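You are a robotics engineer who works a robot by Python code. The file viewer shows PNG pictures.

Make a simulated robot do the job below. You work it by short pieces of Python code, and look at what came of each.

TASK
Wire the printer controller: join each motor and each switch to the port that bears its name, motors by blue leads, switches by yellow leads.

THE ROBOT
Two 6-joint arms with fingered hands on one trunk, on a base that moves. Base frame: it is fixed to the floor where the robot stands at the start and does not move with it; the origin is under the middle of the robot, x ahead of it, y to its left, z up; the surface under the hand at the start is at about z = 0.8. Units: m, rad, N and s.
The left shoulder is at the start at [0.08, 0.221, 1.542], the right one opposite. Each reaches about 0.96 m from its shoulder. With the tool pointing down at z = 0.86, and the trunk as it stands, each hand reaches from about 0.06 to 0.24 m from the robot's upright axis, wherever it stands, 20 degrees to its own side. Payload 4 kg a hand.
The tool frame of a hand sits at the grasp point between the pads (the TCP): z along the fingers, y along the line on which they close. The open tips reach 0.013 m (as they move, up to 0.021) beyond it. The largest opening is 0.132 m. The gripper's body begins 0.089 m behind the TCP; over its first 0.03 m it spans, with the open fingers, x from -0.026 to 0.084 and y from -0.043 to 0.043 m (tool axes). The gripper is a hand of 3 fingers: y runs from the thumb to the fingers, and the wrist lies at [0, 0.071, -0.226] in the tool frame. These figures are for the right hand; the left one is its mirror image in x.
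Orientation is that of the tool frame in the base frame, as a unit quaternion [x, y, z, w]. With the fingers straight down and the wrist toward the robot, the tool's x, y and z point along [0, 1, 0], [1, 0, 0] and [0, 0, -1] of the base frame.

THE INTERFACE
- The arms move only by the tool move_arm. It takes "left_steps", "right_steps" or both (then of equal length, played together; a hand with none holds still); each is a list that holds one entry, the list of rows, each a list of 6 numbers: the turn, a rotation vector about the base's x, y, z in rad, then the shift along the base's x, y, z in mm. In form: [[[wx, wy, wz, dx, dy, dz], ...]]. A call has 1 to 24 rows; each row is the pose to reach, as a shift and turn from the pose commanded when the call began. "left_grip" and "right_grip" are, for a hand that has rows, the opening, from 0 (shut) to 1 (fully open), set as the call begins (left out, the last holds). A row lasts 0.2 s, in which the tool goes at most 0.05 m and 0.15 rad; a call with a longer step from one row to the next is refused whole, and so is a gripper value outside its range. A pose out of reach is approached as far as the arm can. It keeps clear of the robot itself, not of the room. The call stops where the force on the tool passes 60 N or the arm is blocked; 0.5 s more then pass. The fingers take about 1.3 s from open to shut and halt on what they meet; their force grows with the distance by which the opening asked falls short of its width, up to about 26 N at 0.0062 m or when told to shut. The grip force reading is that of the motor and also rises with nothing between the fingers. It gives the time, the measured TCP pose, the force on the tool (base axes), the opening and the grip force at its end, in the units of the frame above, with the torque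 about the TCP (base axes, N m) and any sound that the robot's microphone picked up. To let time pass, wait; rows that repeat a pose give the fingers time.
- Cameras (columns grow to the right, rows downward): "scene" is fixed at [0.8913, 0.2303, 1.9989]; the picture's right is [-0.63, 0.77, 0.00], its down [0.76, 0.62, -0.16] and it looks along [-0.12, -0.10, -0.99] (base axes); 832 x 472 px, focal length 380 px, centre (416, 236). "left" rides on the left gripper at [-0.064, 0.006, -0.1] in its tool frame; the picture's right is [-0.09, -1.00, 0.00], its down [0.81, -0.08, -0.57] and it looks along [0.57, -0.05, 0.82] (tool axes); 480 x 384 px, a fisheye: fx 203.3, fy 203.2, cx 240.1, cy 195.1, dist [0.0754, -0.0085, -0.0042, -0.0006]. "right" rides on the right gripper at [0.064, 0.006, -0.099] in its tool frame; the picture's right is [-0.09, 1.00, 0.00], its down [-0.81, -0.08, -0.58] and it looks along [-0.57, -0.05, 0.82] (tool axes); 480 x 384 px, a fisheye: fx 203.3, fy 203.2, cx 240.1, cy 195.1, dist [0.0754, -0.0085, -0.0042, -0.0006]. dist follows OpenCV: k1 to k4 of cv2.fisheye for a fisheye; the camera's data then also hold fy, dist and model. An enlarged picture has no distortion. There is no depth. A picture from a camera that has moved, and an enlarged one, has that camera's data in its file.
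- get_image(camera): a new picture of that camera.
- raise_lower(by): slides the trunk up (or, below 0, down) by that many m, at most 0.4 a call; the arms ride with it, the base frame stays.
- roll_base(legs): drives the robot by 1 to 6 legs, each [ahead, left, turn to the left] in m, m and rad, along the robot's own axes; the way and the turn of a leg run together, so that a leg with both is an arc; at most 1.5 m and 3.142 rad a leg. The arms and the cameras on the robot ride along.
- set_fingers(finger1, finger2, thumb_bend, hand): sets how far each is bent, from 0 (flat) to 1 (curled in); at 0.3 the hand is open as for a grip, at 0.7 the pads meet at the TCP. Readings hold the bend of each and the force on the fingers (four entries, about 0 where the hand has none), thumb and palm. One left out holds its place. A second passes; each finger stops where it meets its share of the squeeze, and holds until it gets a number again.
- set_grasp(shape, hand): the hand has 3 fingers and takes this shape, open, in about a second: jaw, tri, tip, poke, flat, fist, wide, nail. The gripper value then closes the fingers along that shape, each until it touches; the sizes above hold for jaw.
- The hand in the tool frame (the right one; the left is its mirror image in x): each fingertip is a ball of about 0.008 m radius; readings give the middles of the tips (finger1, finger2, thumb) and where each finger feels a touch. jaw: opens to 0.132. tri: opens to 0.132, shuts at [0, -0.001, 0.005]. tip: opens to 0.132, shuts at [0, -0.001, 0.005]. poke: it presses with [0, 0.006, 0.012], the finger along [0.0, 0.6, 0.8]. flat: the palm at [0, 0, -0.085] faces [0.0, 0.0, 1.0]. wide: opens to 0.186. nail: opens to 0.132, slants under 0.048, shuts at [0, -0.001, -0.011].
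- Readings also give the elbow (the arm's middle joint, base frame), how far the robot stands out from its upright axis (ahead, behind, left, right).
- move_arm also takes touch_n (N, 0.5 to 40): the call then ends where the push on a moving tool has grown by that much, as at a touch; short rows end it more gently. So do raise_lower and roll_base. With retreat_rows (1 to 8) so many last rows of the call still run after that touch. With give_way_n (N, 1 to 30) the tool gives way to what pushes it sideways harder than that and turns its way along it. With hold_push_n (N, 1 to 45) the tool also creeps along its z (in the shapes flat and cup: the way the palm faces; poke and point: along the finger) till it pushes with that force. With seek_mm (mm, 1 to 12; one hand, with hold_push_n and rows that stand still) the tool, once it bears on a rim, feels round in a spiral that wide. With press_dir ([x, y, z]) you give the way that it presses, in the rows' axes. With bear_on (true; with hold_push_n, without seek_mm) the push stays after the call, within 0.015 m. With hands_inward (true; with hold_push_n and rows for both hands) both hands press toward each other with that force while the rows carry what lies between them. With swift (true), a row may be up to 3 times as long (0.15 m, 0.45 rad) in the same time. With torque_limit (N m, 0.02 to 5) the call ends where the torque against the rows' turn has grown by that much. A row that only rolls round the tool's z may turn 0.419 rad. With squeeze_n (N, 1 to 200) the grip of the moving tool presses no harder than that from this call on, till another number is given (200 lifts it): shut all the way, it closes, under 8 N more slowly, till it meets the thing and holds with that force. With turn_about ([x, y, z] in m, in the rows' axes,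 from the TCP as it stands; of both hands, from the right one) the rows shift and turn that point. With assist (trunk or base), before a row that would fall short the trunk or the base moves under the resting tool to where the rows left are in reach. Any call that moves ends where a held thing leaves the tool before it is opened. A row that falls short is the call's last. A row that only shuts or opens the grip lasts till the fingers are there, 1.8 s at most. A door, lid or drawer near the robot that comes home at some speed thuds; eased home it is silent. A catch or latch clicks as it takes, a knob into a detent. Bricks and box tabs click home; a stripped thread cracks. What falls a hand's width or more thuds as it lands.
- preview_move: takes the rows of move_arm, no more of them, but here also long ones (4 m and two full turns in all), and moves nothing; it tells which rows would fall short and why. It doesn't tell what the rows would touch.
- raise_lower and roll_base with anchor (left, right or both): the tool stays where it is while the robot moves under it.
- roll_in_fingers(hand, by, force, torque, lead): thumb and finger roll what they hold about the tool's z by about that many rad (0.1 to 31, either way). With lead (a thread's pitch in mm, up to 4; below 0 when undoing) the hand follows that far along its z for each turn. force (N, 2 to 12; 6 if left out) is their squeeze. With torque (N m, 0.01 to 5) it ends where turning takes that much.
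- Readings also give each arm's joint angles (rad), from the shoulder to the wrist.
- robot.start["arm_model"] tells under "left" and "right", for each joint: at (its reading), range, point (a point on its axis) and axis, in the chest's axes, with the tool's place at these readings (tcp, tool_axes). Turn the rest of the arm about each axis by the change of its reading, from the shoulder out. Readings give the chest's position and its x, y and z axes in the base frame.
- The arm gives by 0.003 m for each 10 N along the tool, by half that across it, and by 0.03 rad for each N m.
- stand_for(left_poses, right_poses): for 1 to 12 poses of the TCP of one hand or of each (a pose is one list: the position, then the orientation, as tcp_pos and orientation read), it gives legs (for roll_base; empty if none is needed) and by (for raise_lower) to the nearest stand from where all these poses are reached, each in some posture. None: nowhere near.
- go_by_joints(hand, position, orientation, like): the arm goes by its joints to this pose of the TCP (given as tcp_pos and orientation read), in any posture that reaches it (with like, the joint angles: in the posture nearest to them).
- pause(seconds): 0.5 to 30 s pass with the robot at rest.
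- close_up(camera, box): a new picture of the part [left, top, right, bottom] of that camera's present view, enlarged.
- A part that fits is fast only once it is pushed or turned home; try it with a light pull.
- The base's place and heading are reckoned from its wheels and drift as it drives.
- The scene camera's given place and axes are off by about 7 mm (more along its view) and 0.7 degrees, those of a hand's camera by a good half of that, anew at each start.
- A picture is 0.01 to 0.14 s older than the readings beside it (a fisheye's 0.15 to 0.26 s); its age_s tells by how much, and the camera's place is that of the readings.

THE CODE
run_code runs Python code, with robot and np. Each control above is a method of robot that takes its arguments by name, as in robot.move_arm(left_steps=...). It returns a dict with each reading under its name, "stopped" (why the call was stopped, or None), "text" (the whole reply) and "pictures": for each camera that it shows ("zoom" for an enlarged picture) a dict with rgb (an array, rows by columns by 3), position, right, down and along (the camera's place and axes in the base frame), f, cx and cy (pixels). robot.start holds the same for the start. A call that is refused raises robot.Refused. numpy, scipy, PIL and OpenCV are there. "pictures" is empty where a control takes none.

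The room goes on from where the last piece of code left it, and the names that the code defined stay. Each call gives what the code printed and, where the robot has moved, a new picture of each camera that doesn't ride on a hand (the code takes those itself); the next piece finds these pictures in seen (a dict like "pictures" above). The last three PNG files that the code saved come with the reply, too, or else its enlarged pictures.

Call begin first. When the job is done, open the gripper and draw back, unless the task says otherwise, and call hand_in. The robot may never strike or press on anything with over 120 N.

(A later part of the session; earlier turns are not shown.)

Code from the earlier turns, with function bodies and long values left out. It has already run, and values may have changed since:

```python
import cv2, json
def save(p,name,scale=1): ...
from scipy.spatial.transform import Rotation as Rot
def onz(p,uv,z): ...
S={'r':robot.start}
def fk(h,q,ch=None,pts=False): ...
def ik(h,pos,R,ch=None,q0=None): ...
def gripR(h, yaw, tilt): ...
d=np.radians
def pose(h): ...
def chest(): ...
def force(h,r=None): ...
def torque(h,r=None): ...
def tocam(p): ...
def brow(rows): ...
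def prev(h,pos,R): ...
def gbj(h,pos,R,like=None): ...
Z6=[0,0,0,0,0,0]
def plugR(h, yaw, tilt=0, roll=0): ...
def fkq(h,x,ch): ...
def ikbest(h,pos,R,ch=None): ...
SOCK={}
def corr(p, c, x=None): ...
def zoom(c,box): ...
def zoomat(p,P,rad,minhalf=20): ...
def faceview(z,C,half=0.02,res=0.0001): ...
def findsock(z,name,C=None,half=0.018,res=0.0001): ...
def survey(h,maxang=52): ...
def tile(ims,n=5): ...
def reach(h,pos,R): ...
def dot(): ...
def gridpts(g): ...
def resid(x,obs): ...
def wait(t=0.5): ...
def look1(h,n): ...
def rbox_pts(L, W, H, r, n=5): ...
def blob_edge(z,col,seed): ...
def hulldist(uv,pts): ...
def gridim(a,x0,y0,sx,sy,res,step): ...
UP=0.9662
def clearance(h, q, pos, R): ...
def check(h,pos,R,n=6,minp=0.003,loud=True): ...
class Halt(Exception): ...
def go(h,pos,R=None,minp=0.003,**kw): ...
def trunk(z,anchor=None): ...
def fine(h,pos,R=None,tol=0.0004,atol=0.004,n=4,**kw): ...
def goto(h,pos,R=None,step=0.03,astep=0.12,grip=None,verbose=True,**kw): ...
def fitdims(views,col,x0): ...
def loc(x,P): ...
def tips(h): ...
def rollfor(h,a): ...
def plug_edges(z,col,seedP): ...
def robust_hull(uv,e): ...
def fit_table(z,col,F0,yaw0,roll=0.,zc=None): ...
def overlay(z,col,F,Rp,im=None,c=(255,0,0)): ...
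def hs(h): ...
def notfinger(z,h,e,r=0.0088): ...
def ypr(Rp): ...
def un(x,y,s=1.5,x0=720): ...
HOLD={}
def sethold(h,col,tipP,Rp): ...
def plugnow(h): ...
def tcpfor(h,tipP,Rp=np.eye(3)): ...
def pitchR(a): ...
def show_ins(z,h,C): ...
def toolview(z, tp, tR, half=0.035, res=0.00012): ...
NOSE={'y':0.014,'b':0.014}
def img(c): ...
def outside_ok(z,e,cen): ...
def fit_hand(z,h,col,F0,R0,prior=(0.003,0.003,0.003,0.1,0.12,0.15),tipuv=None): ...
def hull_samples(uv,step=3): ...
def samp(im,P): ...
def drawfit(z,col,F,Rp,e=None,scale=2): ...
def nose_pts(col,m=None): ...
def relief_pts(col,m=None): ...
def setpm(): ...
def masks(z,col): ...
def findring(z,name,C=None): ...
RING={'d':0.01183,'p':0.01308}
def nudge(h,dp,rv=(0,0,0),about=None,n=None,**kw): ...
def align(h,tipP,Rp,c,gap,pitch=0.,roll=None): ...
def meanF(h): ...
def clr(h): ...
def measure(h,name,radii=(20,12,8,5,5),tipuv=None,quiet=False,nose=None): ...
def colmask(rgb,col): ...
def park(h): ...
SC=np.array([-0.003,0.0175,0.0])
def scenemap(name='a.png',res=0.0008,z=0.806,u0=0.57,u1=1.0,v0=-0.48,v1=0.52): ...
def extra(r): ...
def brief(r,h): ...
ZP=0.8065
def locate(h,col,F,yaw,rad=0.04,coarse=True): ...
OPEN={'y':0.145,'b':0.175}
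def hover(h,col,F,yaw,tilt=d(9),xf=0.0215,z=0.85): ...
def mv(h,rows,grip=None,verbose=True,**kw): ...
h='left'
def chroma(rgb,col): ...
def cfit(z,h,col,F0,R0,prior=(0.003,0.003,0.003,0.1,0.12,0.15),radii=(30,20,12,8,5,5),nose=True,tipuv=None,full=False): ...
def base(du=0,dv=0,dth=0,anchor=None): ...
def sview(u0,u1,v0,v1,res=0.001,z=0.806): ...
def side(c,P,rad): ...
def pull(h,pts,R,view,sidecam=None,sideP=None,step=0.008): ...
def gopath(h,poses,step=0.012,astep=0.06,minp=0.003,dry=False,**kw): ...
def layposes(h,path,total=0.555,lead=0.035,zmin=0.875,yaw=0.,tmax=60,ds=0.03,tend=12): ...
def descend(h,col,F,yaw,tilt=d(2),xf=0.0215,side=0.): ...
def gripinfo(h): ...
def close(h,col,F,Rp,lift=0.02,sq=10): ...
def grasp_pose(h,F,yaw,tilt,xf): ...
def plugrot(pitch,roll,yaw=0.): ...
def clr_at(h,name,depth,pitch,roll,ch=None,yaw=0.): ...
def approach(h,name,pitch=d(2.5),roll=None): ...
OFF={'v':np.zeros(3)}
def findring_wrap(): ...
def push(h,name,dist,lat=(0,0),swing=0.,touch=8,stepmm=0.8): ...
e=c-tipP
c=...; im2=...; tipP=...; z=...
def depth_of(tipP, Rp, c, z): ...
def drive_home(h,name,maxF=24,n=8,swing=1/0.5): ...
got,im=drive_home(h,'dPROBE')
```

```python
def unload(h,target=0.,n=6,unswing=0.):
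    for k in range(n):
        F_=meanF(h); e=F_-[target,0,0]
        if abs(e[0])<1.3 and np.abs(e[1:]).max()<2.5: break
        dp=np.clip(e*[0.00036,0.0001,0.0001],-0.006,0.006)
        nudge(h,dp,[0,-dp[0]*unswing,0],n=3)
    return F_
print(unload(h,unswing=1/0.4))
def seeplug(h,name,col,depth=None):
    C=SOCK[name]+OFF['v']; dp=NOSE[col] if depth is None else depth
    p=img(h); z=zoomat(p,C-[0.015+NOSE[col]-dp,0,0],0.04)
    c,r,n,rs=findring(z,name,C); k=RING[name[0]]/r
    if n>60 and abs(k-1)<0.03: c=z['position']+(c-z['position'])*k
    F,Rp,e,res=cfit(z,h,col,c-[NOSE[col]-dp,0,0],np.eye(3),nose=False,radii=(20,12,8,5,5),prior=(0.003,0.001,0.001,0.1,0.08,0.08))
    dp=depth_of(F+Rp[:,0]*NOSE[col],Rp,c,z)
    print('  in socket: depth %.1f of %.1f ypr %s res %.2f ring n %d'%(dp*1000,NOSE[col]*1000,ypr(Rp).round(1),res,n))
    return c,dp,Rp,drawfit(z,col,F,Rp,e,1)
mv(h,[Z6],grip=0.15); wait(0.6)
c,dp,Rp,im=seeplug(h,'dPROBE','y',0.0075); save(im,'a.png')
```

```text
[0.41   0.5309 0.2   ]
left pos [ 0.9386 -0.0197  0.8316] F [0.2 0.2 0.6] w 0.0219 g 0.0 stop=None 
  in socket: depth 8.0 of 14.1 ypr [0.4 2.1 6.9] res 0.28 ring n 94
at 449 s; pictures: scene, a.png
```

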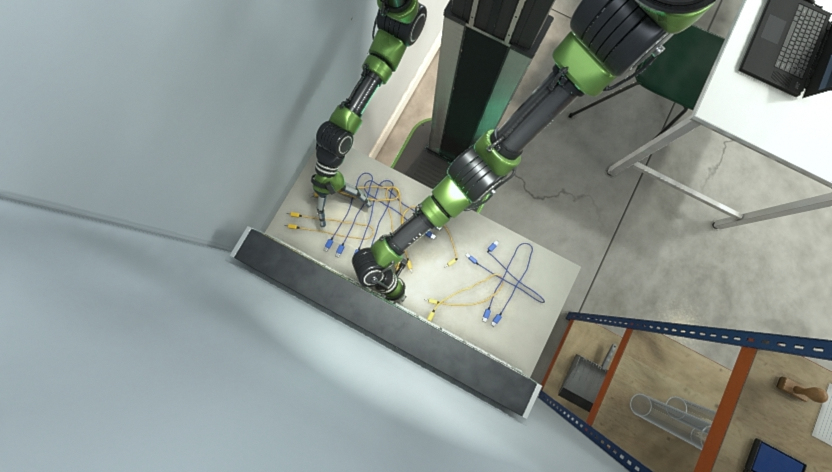

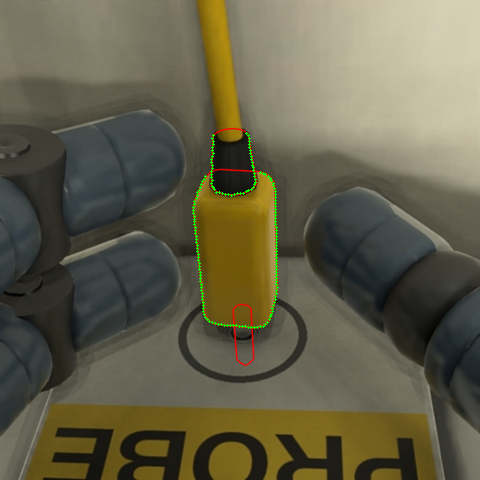

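```python
def regrip(h,name,col,c,dp,Rp,tilt=d(10),up=0.001,xf=0.021,sq=16):
    s=1 if h=='left' else -1; dy={'y':d(8.5),'b':d(12)}[col]
    Rp=plugrot(np.radians(ypr(Rp)[1])*0.5,np.radians(ypr(Rp)[2]))
    F=c-Rp[:,0]*(NOSE[col]-dp); M=F-Rp[:,0]*xf+[0,0,up]
    R=plugR(h,-s*dy,tilt,-0.03*s); P=M-R@[0,-0.0005,0.0045]
    tp,tR=pose(h); nudge(h,P-tp,Rot.from_matrix(R@tR.T).as_rotvec(),touch_n=4); wait(0.6)
    c,dp,Rp2,im=seeplug(h,name,col,dp)
    F=c-Rp[:,0]*(NOSE[col]-dp); M=F-Rp[:,0]*xf+[0,0,up]; P=M-R@[0,-0.0005,0.0045]; e=P-pose(h)[0]
    print('  regrip error',(e*1000).round(1))
    if np.linalg.norm(e)>0.001: nudge(h,e,touch_n=4)
    mv(h,[Z6],grip=0,squeeze_n=sq,verbose=False); sethold(h,col,F+Rp[:,0]*NOSE[col],Rp)
    F_=meanF(h); print('  F after closing',F_.round(1))
    if np.abs(F_[1:]).max()>2: nudge(h,[0,F_[1]*0.00015,F_[2]*0.00025],n=2); print('  F',meanF(h).round(1))
    out=measure(h,name,nose=False); gripinfo(h); return out
def drive_home(h,name,maxF=24,n=8,swing=1/0.5):
    got=False; last=None
    for k in range(n):
        F_=force(h); lat=np.clip(F_[1:]*[0.0001,0.00015],-0.0007,0.0007)*(np.abs(F_[1:])>1.5)
        F_,snap,st=push(h,name,0.0024,lat=lat,swing=0.0024*swing,touch=12); got|=snap
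        tipP,Rp,c,im2,z=measure(h,name,nose=False,quiet=True); dp=depth_of(tipP,Rp,c,z)
        print('  depth %.1f ypr %s snap %s'%(dp*1000,ypr(Rp).round(1),snap))
        if got or F_[0]<-maxF or (clr(h)[0]<0.0015 and name[0]=='d'): break
    return got,im2
tipP,Rp,c,im,z=regrip(h,'dPROBE','y',c,dp,Rp)
got,im2=drive_home(h,'dPROBE',maxF=19,swing=1/0.7); gripinfo(h)
save(np.hstack([im,im2]),'a.png')
```

```text
in socket: depth 8.0 of 14.1 ypr [0.4 2.3 5.9] res 0.35 ring n 93
  regrip error [-2.6  1.5  0.3]
  F after closing [ 0.3  1.  -0.1]
front-tcp [24.2 -1.8 -4.8] ypr [1.2 1.  3.3] res 0.43 n 125 | ring r 11.57 n 93 off [ 2.4 -4.1 -1.6] | tip-sock [7.4 0.2 0.8]
  w 0.0099 ff [ 6.1  6.9 14.4] tips in plug frame [[-36.5, -7.1, -0.0], [-13.5, -10.2, 2.8], [-21.5, 14.5, 0.8]]
  F [-3.7  0.1 -0.2] clear 9.1
  depth 8.1 ypr [0.8 1.6 3. ] snap False
  F [-8.4  0.   0.3] clear 8.8
  depth 8.3 ypr [0.8 2.1 2.7] snap False
  F [-10.2   0.2   0.2] clear 6.7
  depth 9.0 ypr [0.7 1.8 2.5] snap False
  F [-9.4  0.3 -0.1] clear 4.2
  depth 9.8 ypr [0.  1.9 3.1] snap False
['heard: snap']
  F [-9.7  1.7  1.7] clear 3.8
  depth 13.4 ypr [0.4 1.7 3.1] snap True
  w 0.01 ff [ 7.3  7.4 16.1] tips in plug frame [[-34.2, -8.1, -0.5], [-11.2, -11.0, 2.1], [-19.5, 13.7, 0.3]]
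at 461 s; pictures: scene, a.png
```

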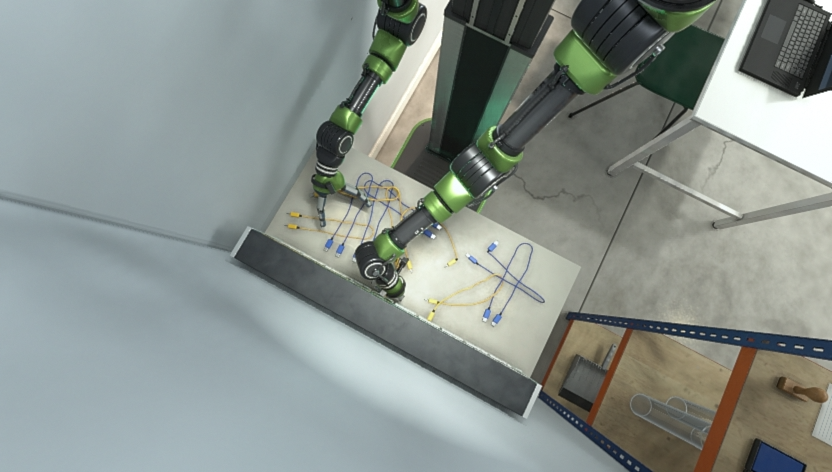

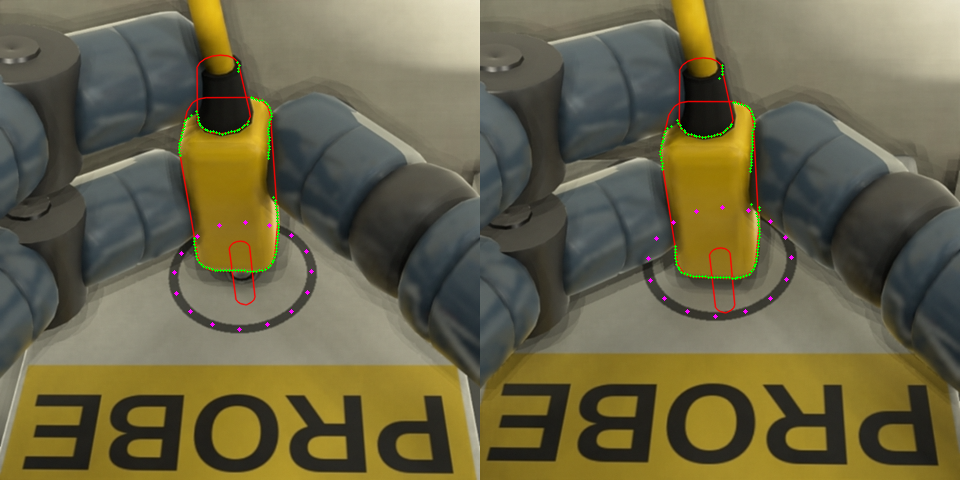

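```python
def finish(h,name,col,extra_push=True):
    if extra_push: push(h,name,0.0016,swing=0.0016/0.2 if name[0]=='d' else 0,touch=8)
    F_=unload(h,target=3.0,unswing=0); print('  pull test',F_.round(1))
    unload(h)
    mv(h,[Z6],grip=OPEN[col]+0.02,verbose=False)
    p0,R0=pose(h); go(h,p0+[-0.004,0,0.018],R0,step=0.006,minp=-1); go(h,p0+[-0.03,0,0.03],R0,step=0.012); wait(0.6)
    c,dp,Rp,im=seeplug(h,name,col); DONE[name]=round(dp*1000,1); return im
DONE={'dHOME':14.0}
im=finish(h,'dPROBE','y')
go(h,[0.86,0.03,0.9]); base(0,0.08); trunk(1.54)
park('left'); go('right',[0.66,-0.30,0.93],plugR('right',0,d(30)),step=0.04); wait(0.5)
M=scenemap(); save(im,'b.png',0.6)
```

```text
F [-15.1   1.1   3. ] clear 3.4
  pull test [ 2.   1.  -0.5]
  in socket: depth 13.9 of 14.1 ypr [-0.3  0.   5.7] res 0.37 ring n 94
base [ 0.342  -0.002   1.5013]
at 488 s; pictures: scene, a.png, b.png
```

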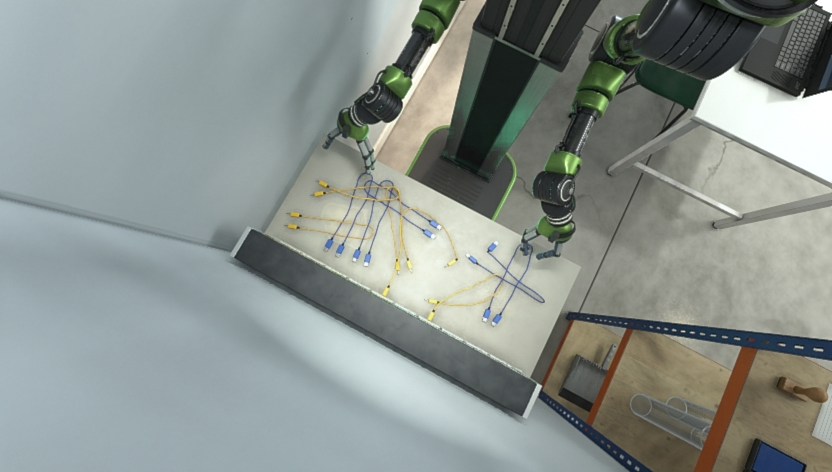

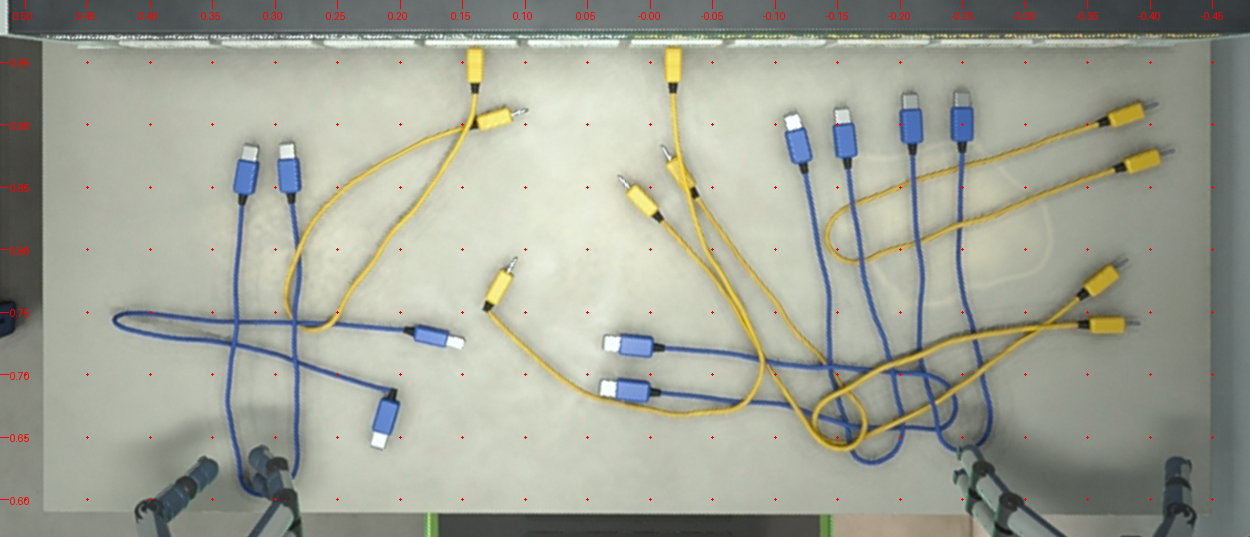

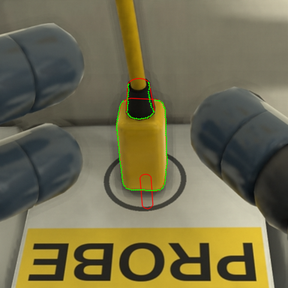

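```python
def ikscan(h,P,R,bases,czs,q0):
    for b in bases:
        print(b,['%.2f: %.3f/%.2f'%((cz,)+ik(h,np.array(P),R,(np.array([b[0],b[1],cz]),np.eye(3)),q0)[1:]) for cz in czs])
h='left'
ikscan(h,[0.67,0.21,0.815],plugR(h,d(160),d(2)),[(0.34,0),(0.22,0),(0.12,0)],[1.58,1.5,1.42],[0,0,0,1.5,0.7,-1.5,1.0])
ikscan(h,[0.67,0.21,0.87],plugR(h,d(90),d(5)),[(0.34,0),(0.22,0),(0.12,0)],[1.58,1.5,1.42],[0,0,0,1.5,0,-1.7,0])
dot()
```

```text
(0.34, 0) ['1.58: 0.000/0.40', '1.50: 0.000/0.19', '1.42: 0.000/0.00']
(0.22, 0) ['1.58: 0.000/0.48', '1.50: 0.000/0.24', '1.42: 0.000/0.04']
(0.12, 0) ['1.58: 0.016/0.18', '1.50: 0.000/0.37', '1.42: 0.000/0.14']
(0.34, 0) ['1.58: 0.011/0.00', '1.50: 0.053/0.00', '1.42: 0.087/0.00']
(0.22, 0) ['1.58: 0.000/0.02', '1.50: 0.053/0.00', '1.42: 0.096/0.00']
(0.12, 0) ['1.58: 0.007/0.18', '1.50: 0.016/0.00', '1.42: 0.084/0.00']
at 488 s; pictures: dot.png
```

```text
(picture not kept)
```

```python
def lean(R,a): return Rot.from_rotvec([0,-a,0]).as_matrix()@R
def hover(h,col,F,yaw,tilt=d(2),xf=0.0215,z=0.85):
    F=np.array([F[0],F[1],ZP]); P,R=grasp_pose(h,F,yaw,tilt,xf)
    go(h,[P[0],P[1],z+0.025],R,grip=OPEN[col]+0.1,step=0.04,astep=0.14); go(h,[P[0],P[1],z],R,step=0.013); wait(0.6)
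    F,Rp,im=locate(h,col,F,yaw); return F,np.radians(ypr(Rp)[0]),im
trunk(1.58); base(-0.12,0)
mv(h,[Z6],grip=0.3,verbose=False)
gopath(h,[([0.64,0.24,0.92],lean(plugR(h,d(45),0),d(28))),([0.65,0.22,0.91],lean(plugR(h,d(90),0),d(28))),([0.66,0.21,0.89],lean(plugR(h,d(130),0),d(20))),([0.67,0.21,0.88],plugR(h,d(160),d(2)))],step=0.04,astep=0.14)
F,yaw,im0=hover(h,'b',[0.653,0.215],d(168))
F,Rp,im1=descend(h,'b',F,yaw)
tipP,Rp,c,im2,z=close(h,'b',F,Rp)
save(np.hstack([im0,im1,im2]),'a.png')
```

```text
base [ 0.2094 -0.0011  1.5802]  
  plug [0.6584 0.2117 0.8055] [163.4  -4.6  -0.2] res 0.49 n 255
  plug [0.6571 0.2125 0.8057] [163.3  -3.1   0.4] res 0.46 n 259
left pos [0.6777 0.2061 0.8164] F [-0.8 -0.8  1.2] w 0.0231 g 0.0 stop=stopped in row 14 (left hand): the force on the tool changed 
  tip heights [0.8119 0.8125 0.8118] ff [0.1, 0.0, 0.0, 0.1, 0.0, 0.0] F [0.9 0.  2.7]
  plug [0.657  0.2126 0.8074] [163.    3.6   0.9] res 0.61 n 267
  plug front in tool [20.6 -4.9  9.7] tips y [ 0.0193  0.0186 -0.021 ]
front-tcp [-17.7   9.8  -5.5] ypr [155.1  12.    3.6] res 0.45 n 216
  w 0.0114 ff [ 4.8  5.8 10.8] tips in plug frame [[-31.3, -14.5, 6.9], [-7.6, -14.8, 2.6], [-19.8, 14.5, 4.2]]
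at 512 s; pictures: scene, a.png
```

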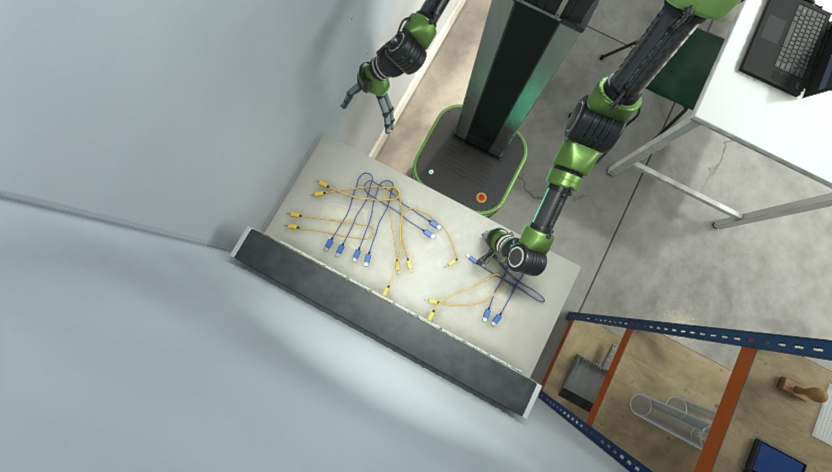

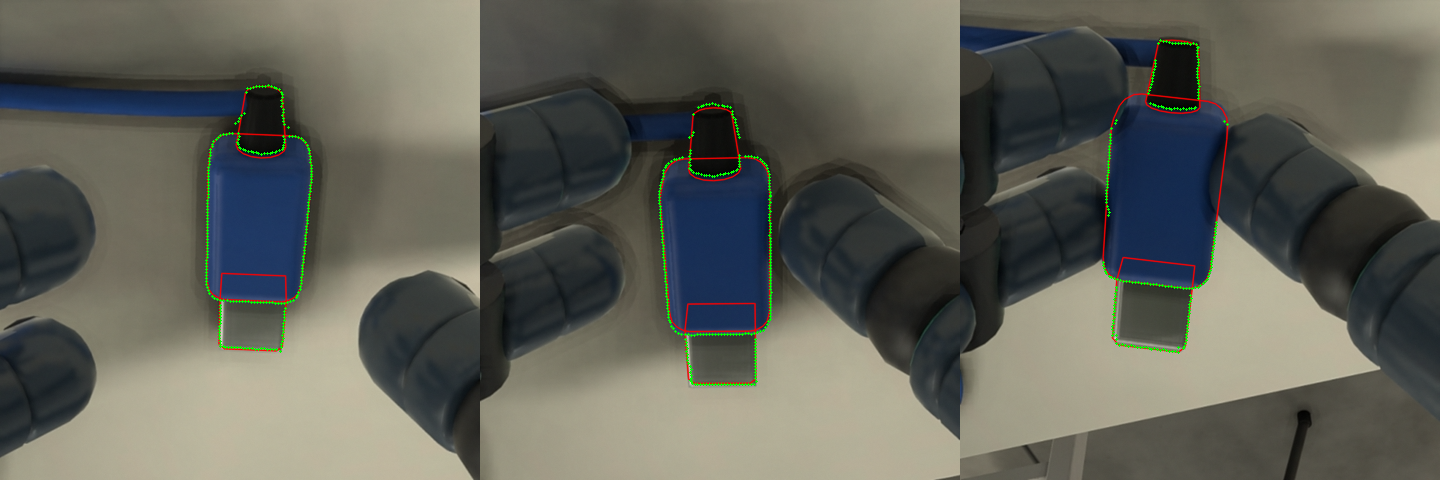

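```python
gopath(h,[([0.69,0.215,0.87],lean(plugR(h,d(130),0),d(18))),([0.71,0.22,0.90],lean(plugR(h,d(90),0),d(28))),([0.73,0.22,0.94],lean(plugR(h,d(45),0),d(32))),([0.74,0.22,0.98],plugR(h,0,d(42)))],step=0.012,astep=0.1,touch_n=3)
base(-0.16,0,anchor='left')
go('right',[0.60,-0.05,0.95],plugR('right',d(62),d(38)),step=0.04)
pull(h,[[0.74,0.22,1.04],[0.74,0.23,1.11],[0.74,0.25,1.18]],plugR(h,0,d(60)),(0.58,0.98,0.1,0.5),'right',[0.74,0.28,0.9])
print(S['r']['left_width'],S['r']['left_finger forces'])
```

```text
base [ 0.0539 -0.0005  1.5793]  
0.0116 [3.9, 4.7, 0.1, 0.0, 8.5, 0.0]
at 537 s; pictures: scene, a.png
```

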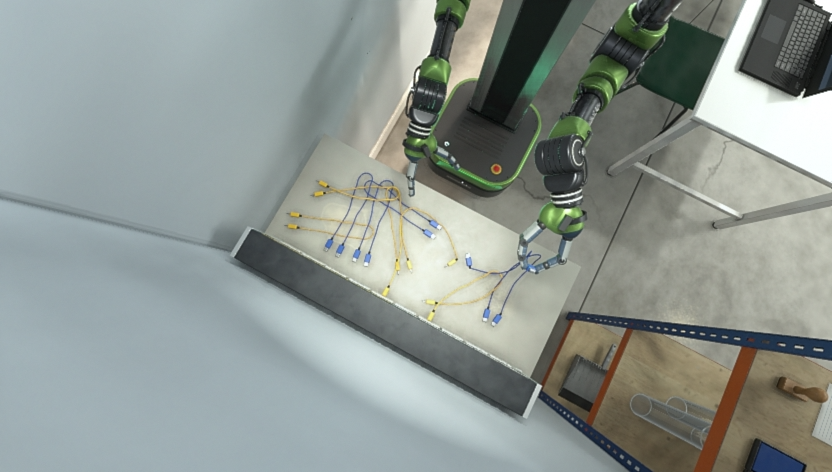

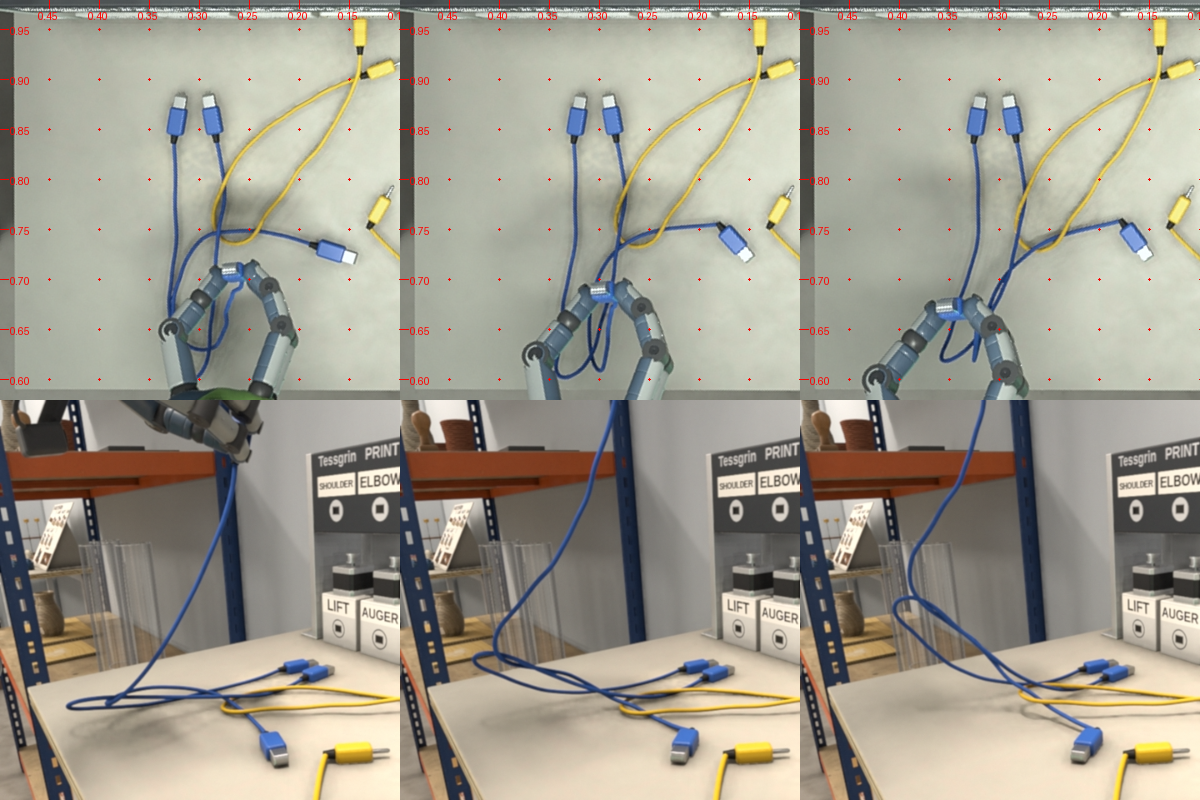

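```python
p=img('right'); z=zoomat(p,[0.68,0.27,0.88],0.07); a=np.rot90(z['rgb'],2)
go('right',[0.56,0.05,0.93],plugR('right',d(45),d(40)),step=0.04); wait(0.6)
p=img('right'); z=zoomat(p,[0.68,0.27,0.88],0.08); b=np.rot90(z['rgb'],2)
save(np.hstack([a,b]),'a.png',1.3)
```

```text
at 539 s; pictures: scene, a.png
```

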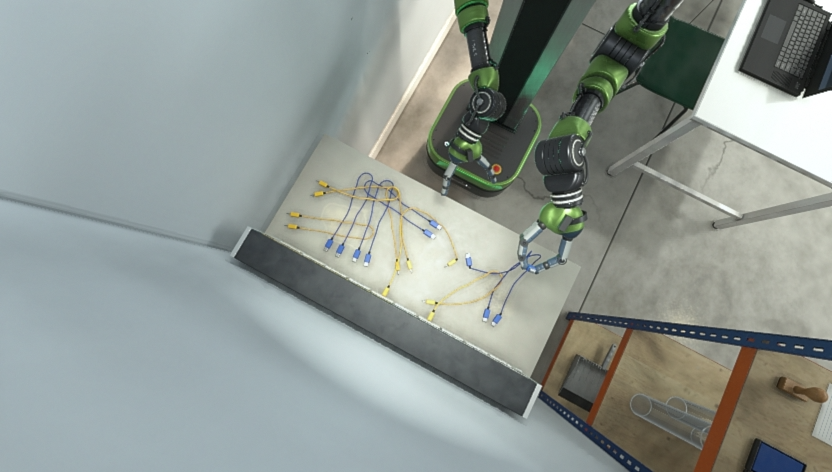

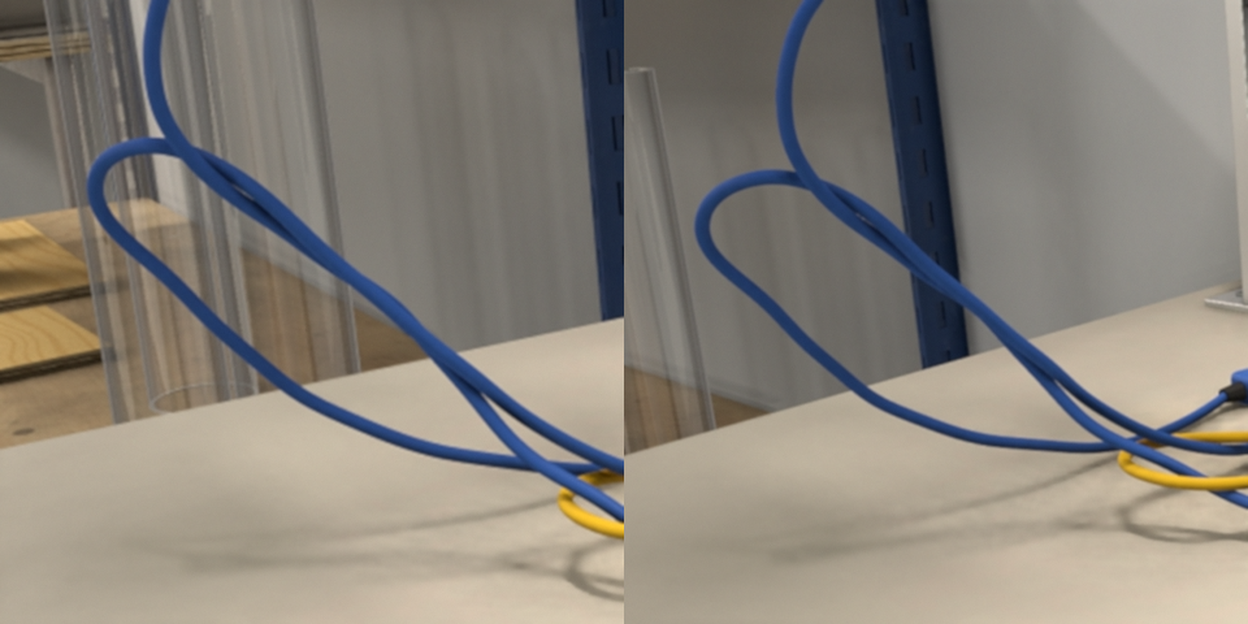

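```python
go('right',[0.60,-0.12,0.95],plugR('right',d(62),d(38)),step=0.04)
pull(h,[[0.70,0.17,1.18],[0.67,0.12,1.19],[0.66,0.12,1.23]],plugR(h,0,d(60)),(0.58,0.98,0.05,0.45),'right',[0.74,0.24,0.9])
print(S['r']['left_width'],S['r']['left_finger forces'])
```

```text
0.0116 [4.5, 4.5, 0.1, 0.0, 8.9, 0.1]
at 553 s; pictures: scene, a.png
```

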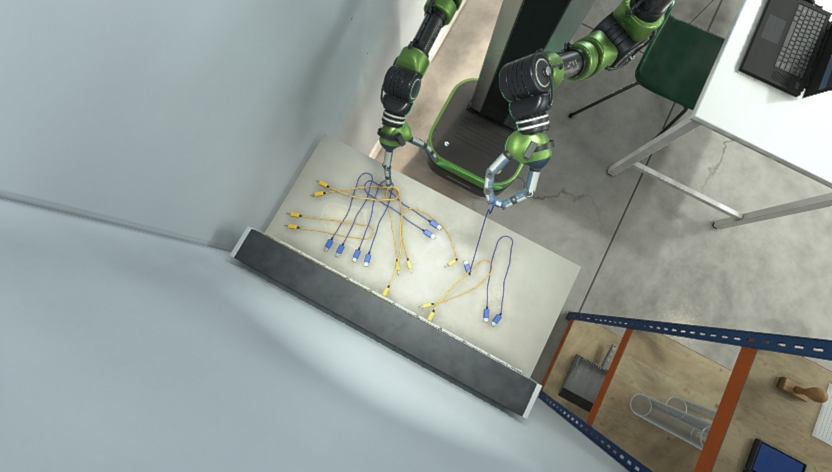

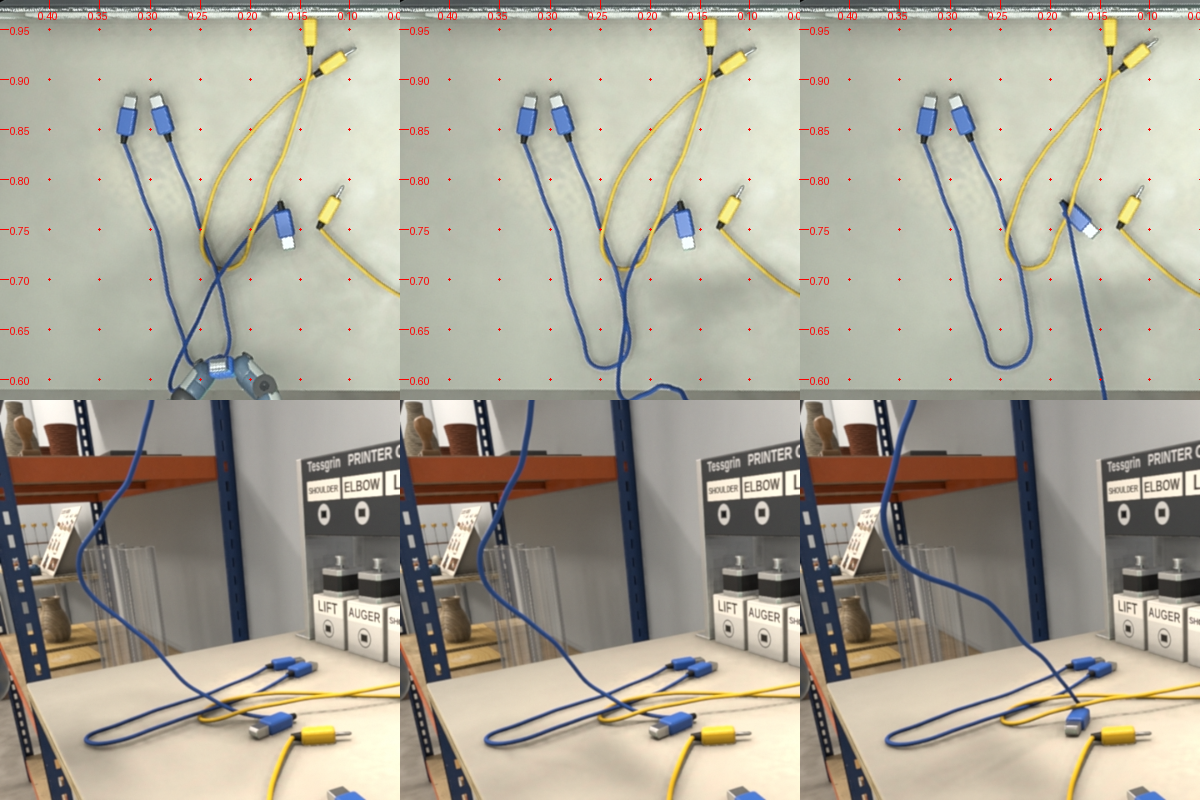

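```python
pull(h,[[0.76,0.22,1.27],[0.79,0.26,1.32],[0.79,0.26,1.37]],plugR(h,0,d(60)),(0.58,0.98,0.05,0.45),'right',[0.76,0.22,0.9])
print(S['r']['left_width'],S['r']['left_finger forces'])
```

```text
0.0116 [3.4, 4.7, 0.0, 0.0, 8.0, 0.0]
at 570 s; pictures: scene, a.png
```

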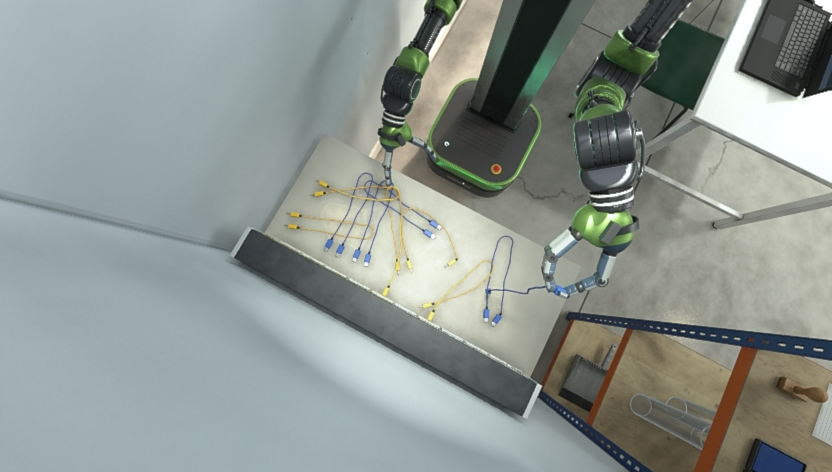

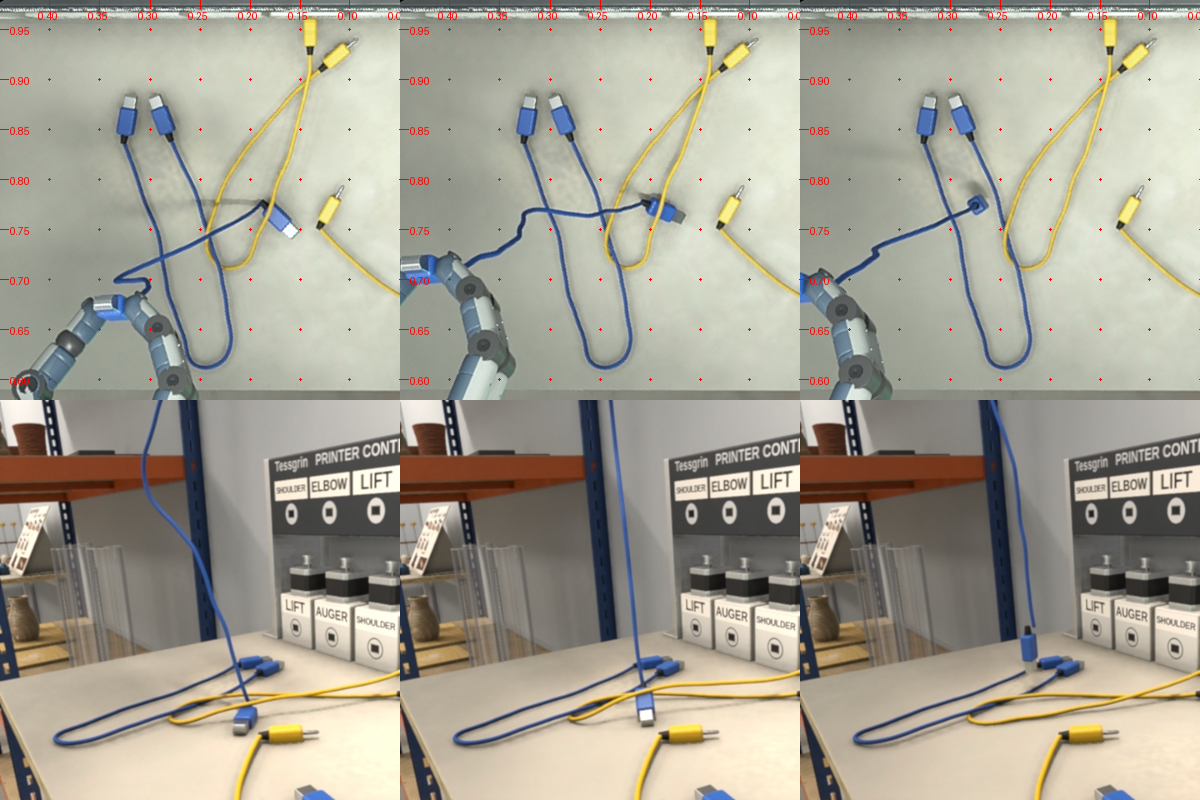

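```python
go(h,[0.79,0.35,1.385],plugR(h,0,d(62)),step=0.008); wait(6)
a=sview(0.73,0.84,0.30,0.41,0.11/480); b=side('right',[0.79,0.35,0.86],0.05)
save(np.hstack([cv2.resize(a,(400,400)),b]),'a.png')
tipP,Rp,c,im,z=measure(h,None,radii=(30,20,12,8,5,5)); gripinfo(h); save(im,'b.png',0.7)
```

```text
front-tcp [15.6  0.5 16.6] ypr [ 9.5 68.3 -5.3] res 0.32 n 177
  w 0.0116 ff [3.4 4.6 7.9] tips in plug frame [[-34.7, -13.1, 4.5], [-11.0, -15.3, 2.9], [-21.0, 13.8, 3.9]]
at 583 s; pictures: scene, a.png, b.png
```

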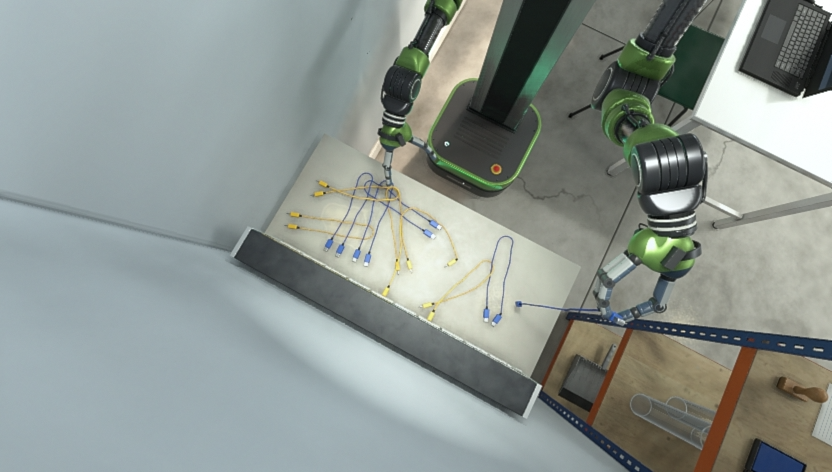

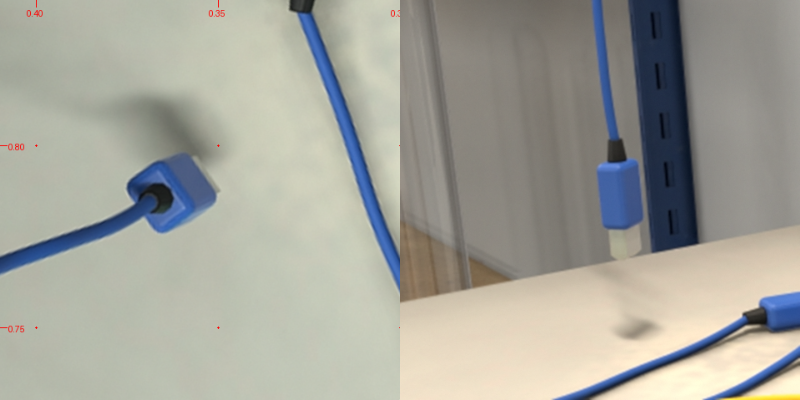

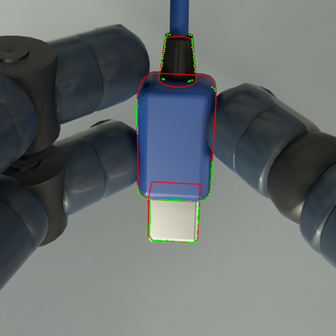

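```python
ps=img('scene'); ps['position']=ps['position']+SC
print('wall',onz(ps,np.array([[392,118],[450,20]]),0.0),onz(ps,np.array([[384,116],[443,17]]),0.08))
def layposes(h,path,total=0.555,lead=0.035,zmin=0.875,yaw0=0.,tmax=60,ds=0.03,tend=12,syaw=(0.1,0.35)):
    path=np.array(path,float); seg=np.linalg.norm(np.diff(path,axis=0),axis=1); cum=np.r_[0,np.cumsum(seg)]
    at=lambda s:np.array([np.interp(s,cum,path[:,0]),np.interp(s,cum,path[:,1])])
    out=[]
    for s in np.arange(0,cum[-1]+1e-6,ds):
        z=max(zmin,0.8+total-s-min(0.015,s*0.3)); P=at(min(s+min(lead,0.0+s*0.8),cum[-1]))
        tl=np.interp(z,[zmin,1.12],[tend,tmax]); yw=np.interp(s,syaw,[yaw0,0]); out.append((np.array([P[0],P[1],z]),plugR(h,yw,d(tl))))
    return out
for yw in [-40,-55,-70]:
    print(yw,ik(h,np.array([0.80,0.43,1.37]),plugR(h,d(yw),d(55))))
dot()
```

```text
wall [[ 0.1106 -0.5116  0.    ]
 [-0.5851 -0.5056  0.    ]] [[ 0.153  -0.5317  0.08  ]
 [-0.5231 -0.5259  0.08  ]]
-40 (array([ 0.5188,  0.6793,  0.    ,  1.571 ,  0.4006, -1.2011, -2.3384]), np.float64(4.2426449155554857e-11), 0.6635664541629298)
-55 (array([ 0.5669,  0.7848,  0.    ,  1.3669,  0.681 , -1.2464, -2.6197]), np.float64(2.399105772723083e-11), 0.38224138488325066)
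-70 (array([ 0.589 ,  0.9281,  0.    ,  1.0841,  0.9015, -1.3258, -2.9035]), np.float64(2.285732166357327e-11), 0.09848810592172796)
at 583 s; pictures: dot.png
```

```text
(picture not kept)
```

```python
import inspect
def clearance(h,q,pos,R):
    P=fk(h,q,pts=True); W=pos+R@[0,0.071,-0.226]
    q2=np.array(q,float);q2[5]+=0.01; ax=Rot.from_matrix(fk(h,q2)[1]@P[1].T).as_rotvec()/0.01
    e1=np.cross(ax,[1,0,0.01]);e1/=np.linalg.norm(e1);e2=np.cross(ax,e1)
    A=np.linspace(0,2*np.pi,24,endpoint=False)
    pts=[W+ax*t+0.042*(np.cos(a)*e1+np.sin(a)*e2) for t in(-0.04,-0.02,0,0.02,0.04) for a in A]; rad=[0]*len(pts)
    sx=1 if h=='right' else -1
    w=max(0.016,S['r'][h+'_width']); yt=w/2+0.008; yk=0.045+0.22*w
    sp=[((0,0.035,-0.18),0.032),((0,0.015,-0.15),0.031),((0,0.02,-0.11),0.027),((0,-0.02,-0.11),0.027),((sx*0.066,0.006,-0.104),0.022)]
    for x in(-0.012,0.012): sp+=[((x,yt,0.005),0.008),((x,yk,-0.04),0.0095),((x,0.035,-0.085),0.0095)]
    sp+=[((0,-yt,0.004),0.008),((0,-yk,-0.04),0.011)]
    pts+=[pos+R@c for c,r in sp]; rad+=[r for c,r in sp]
    pts+=[P[2][2],(P[2][2]+W)/2]; rad+=[0.075,0.05]
    pts=np.array(pts);rad=np.array(rad)
    du=UP-pts[:,0]; dz=pts[:,2]-1.052
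    dp=np.where(dz>0,np.hypot(np.maximum(du,0),dz),du)-rad
    dp=np.minimum(dp,1.07-pts[:,0]-rad)
    side=min((pts[:,1]-rad).min()+0.505,0.70-(pts[:,1]+rad).max())
    return dp.min(),(pts[:,2]-rad).min()-0.8,side
LP=layposes(h,[(0.81,0.435),(0.69,0.395),(0.655,0.375),(0.65,0.35),(0.68,0.335),(0.78,0.355),(0.87,0.372)],yaw0=d(-60),tmax=55)
gopath(h,[(LP[0][0]+[0,0,0.025],LP[0][1])],step=0.008,astep=0.04); wait(5)
gopath(h,LP[:5],step=0.008); wait(0.5)
V=[sview(0.58,0.98,0.15,0.55)]
gopath(h,LP[5:10],step=0.008); wait(0.5); V.append(sview(0.58,0.98,0.15,0.55))
save(np.hstack(V),'a.png'); print([p[0].round(3) for p in LP[9:]])
```

```text
[array([0.758, 0.351, 1.07 ]), array([0.787, 0.356, 1.04 ]), array([0.817, 0.362, 1.01 ]), array([0.846, 0.367, 0.98 ]), array([0.87 , 0.372, 0.95 ])]
at 610 s; pictures: scene, a.png
```

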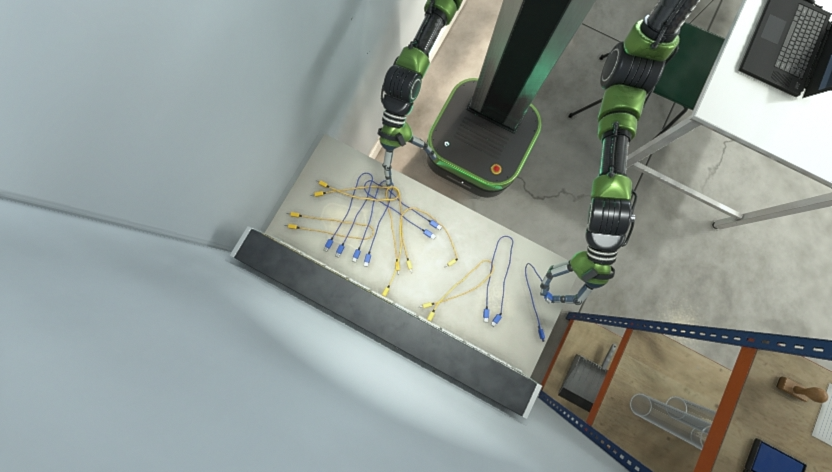

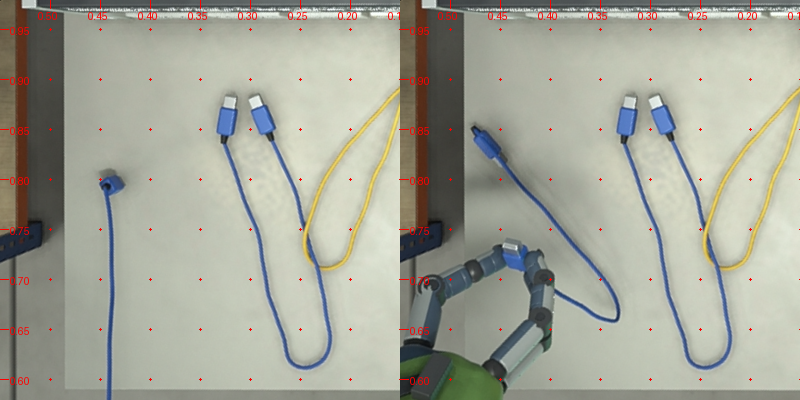

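```python
gopath(h,[([0.68,0.34,1.18],plugR(h,d(-30),d(55))),([0.62,0.31,1.245],plugR(h,d(-40),d(55)))],step=0.008); wait(0.8)
a=sview(0.58,0.98,0.15,0.55); b=side('right',[0.78,0.42,0.83],0.08)
save(np.hstack([a,b]),'a.png')
```

```text
at 618 s; pictures: scene, a.png
```

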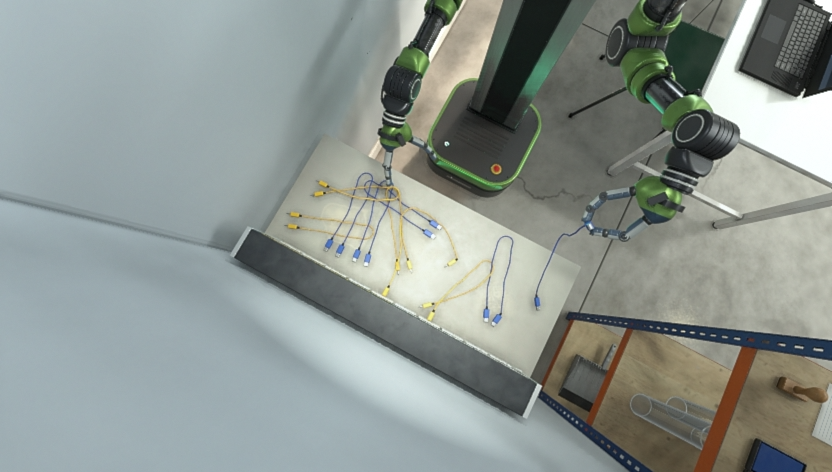

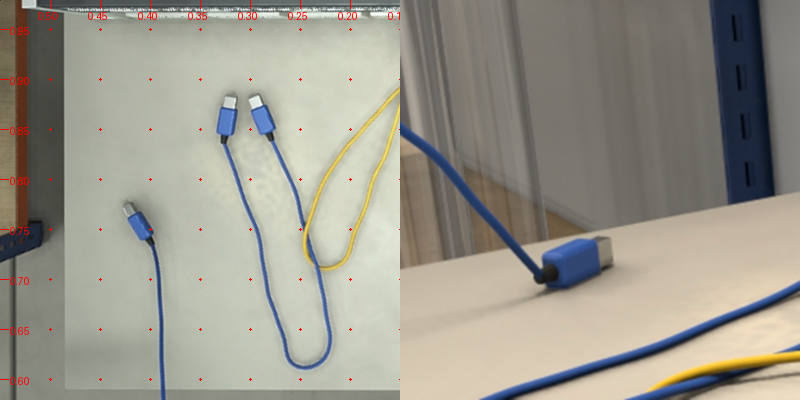

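```python
gopath(h,[([0.60,0.33,1.18],plugR(h,d(-30),d(55))),([0.64,0.31,1.12],plugR(h,d(-15),d(55))),([0.72,0.33,1.05],plugR(h,0,d(48)))],step=0.008)
go('right',[0.52,-0.24,0.95],plugR('right',d(0),d(30)),step=0.04)
base(0.16,0.0,anchor='left'); trunk(1.52,anchor='both')
gopath(h,[([0.80,0.35,0.97],plugR(h,0,d(30)))],step=0.008)
base(0.12,0.06,anchor='both')
gopath(h,[([0.86,0.365,0.90],plugR(h,d(-5),d(10))),([0.885,0.37,0.86],plugR(h,d(-5),d(3)))],step=0.008); wait(0.6)
tipP,Rp,c,im,z=measure(h,None,radii=(30,20,12,8,5,5)); gripinfo(h)
print(clr_at(h,'dLIFT',0.007,0,0),clr_at(h,'dLIFT',0.004,0,0))
save(np.hstack([cv2.resize(sview(0.58,0.98,0.15,0.55),(480,480)),im]),'a.png')
```

```text
base [0.2129 0.0005 1.5798]  
base [0.3308 0.0614 1.5197]  
front-tcp [20.5 -1.5 -4.6] ypr [ 4.1 11.6  0.3] res 0.50 n 187
  w 0.0106 ff [2.9 4.6 7.1] tips in plug frame [[-33.9, -9.9, 6.8], [-10.0, -13.5, 1.6], [-18.0, 15.3, 3.3]]
(np.float64(-40.39653717109104), np.float64(0.0018270248495800606), 0.17635021761051187) (np.float64(-37.40281537548529), np.float64(0.00018860860818182022), 0.17635144522404225)
at 646 s; pictures: scene, a.png
```

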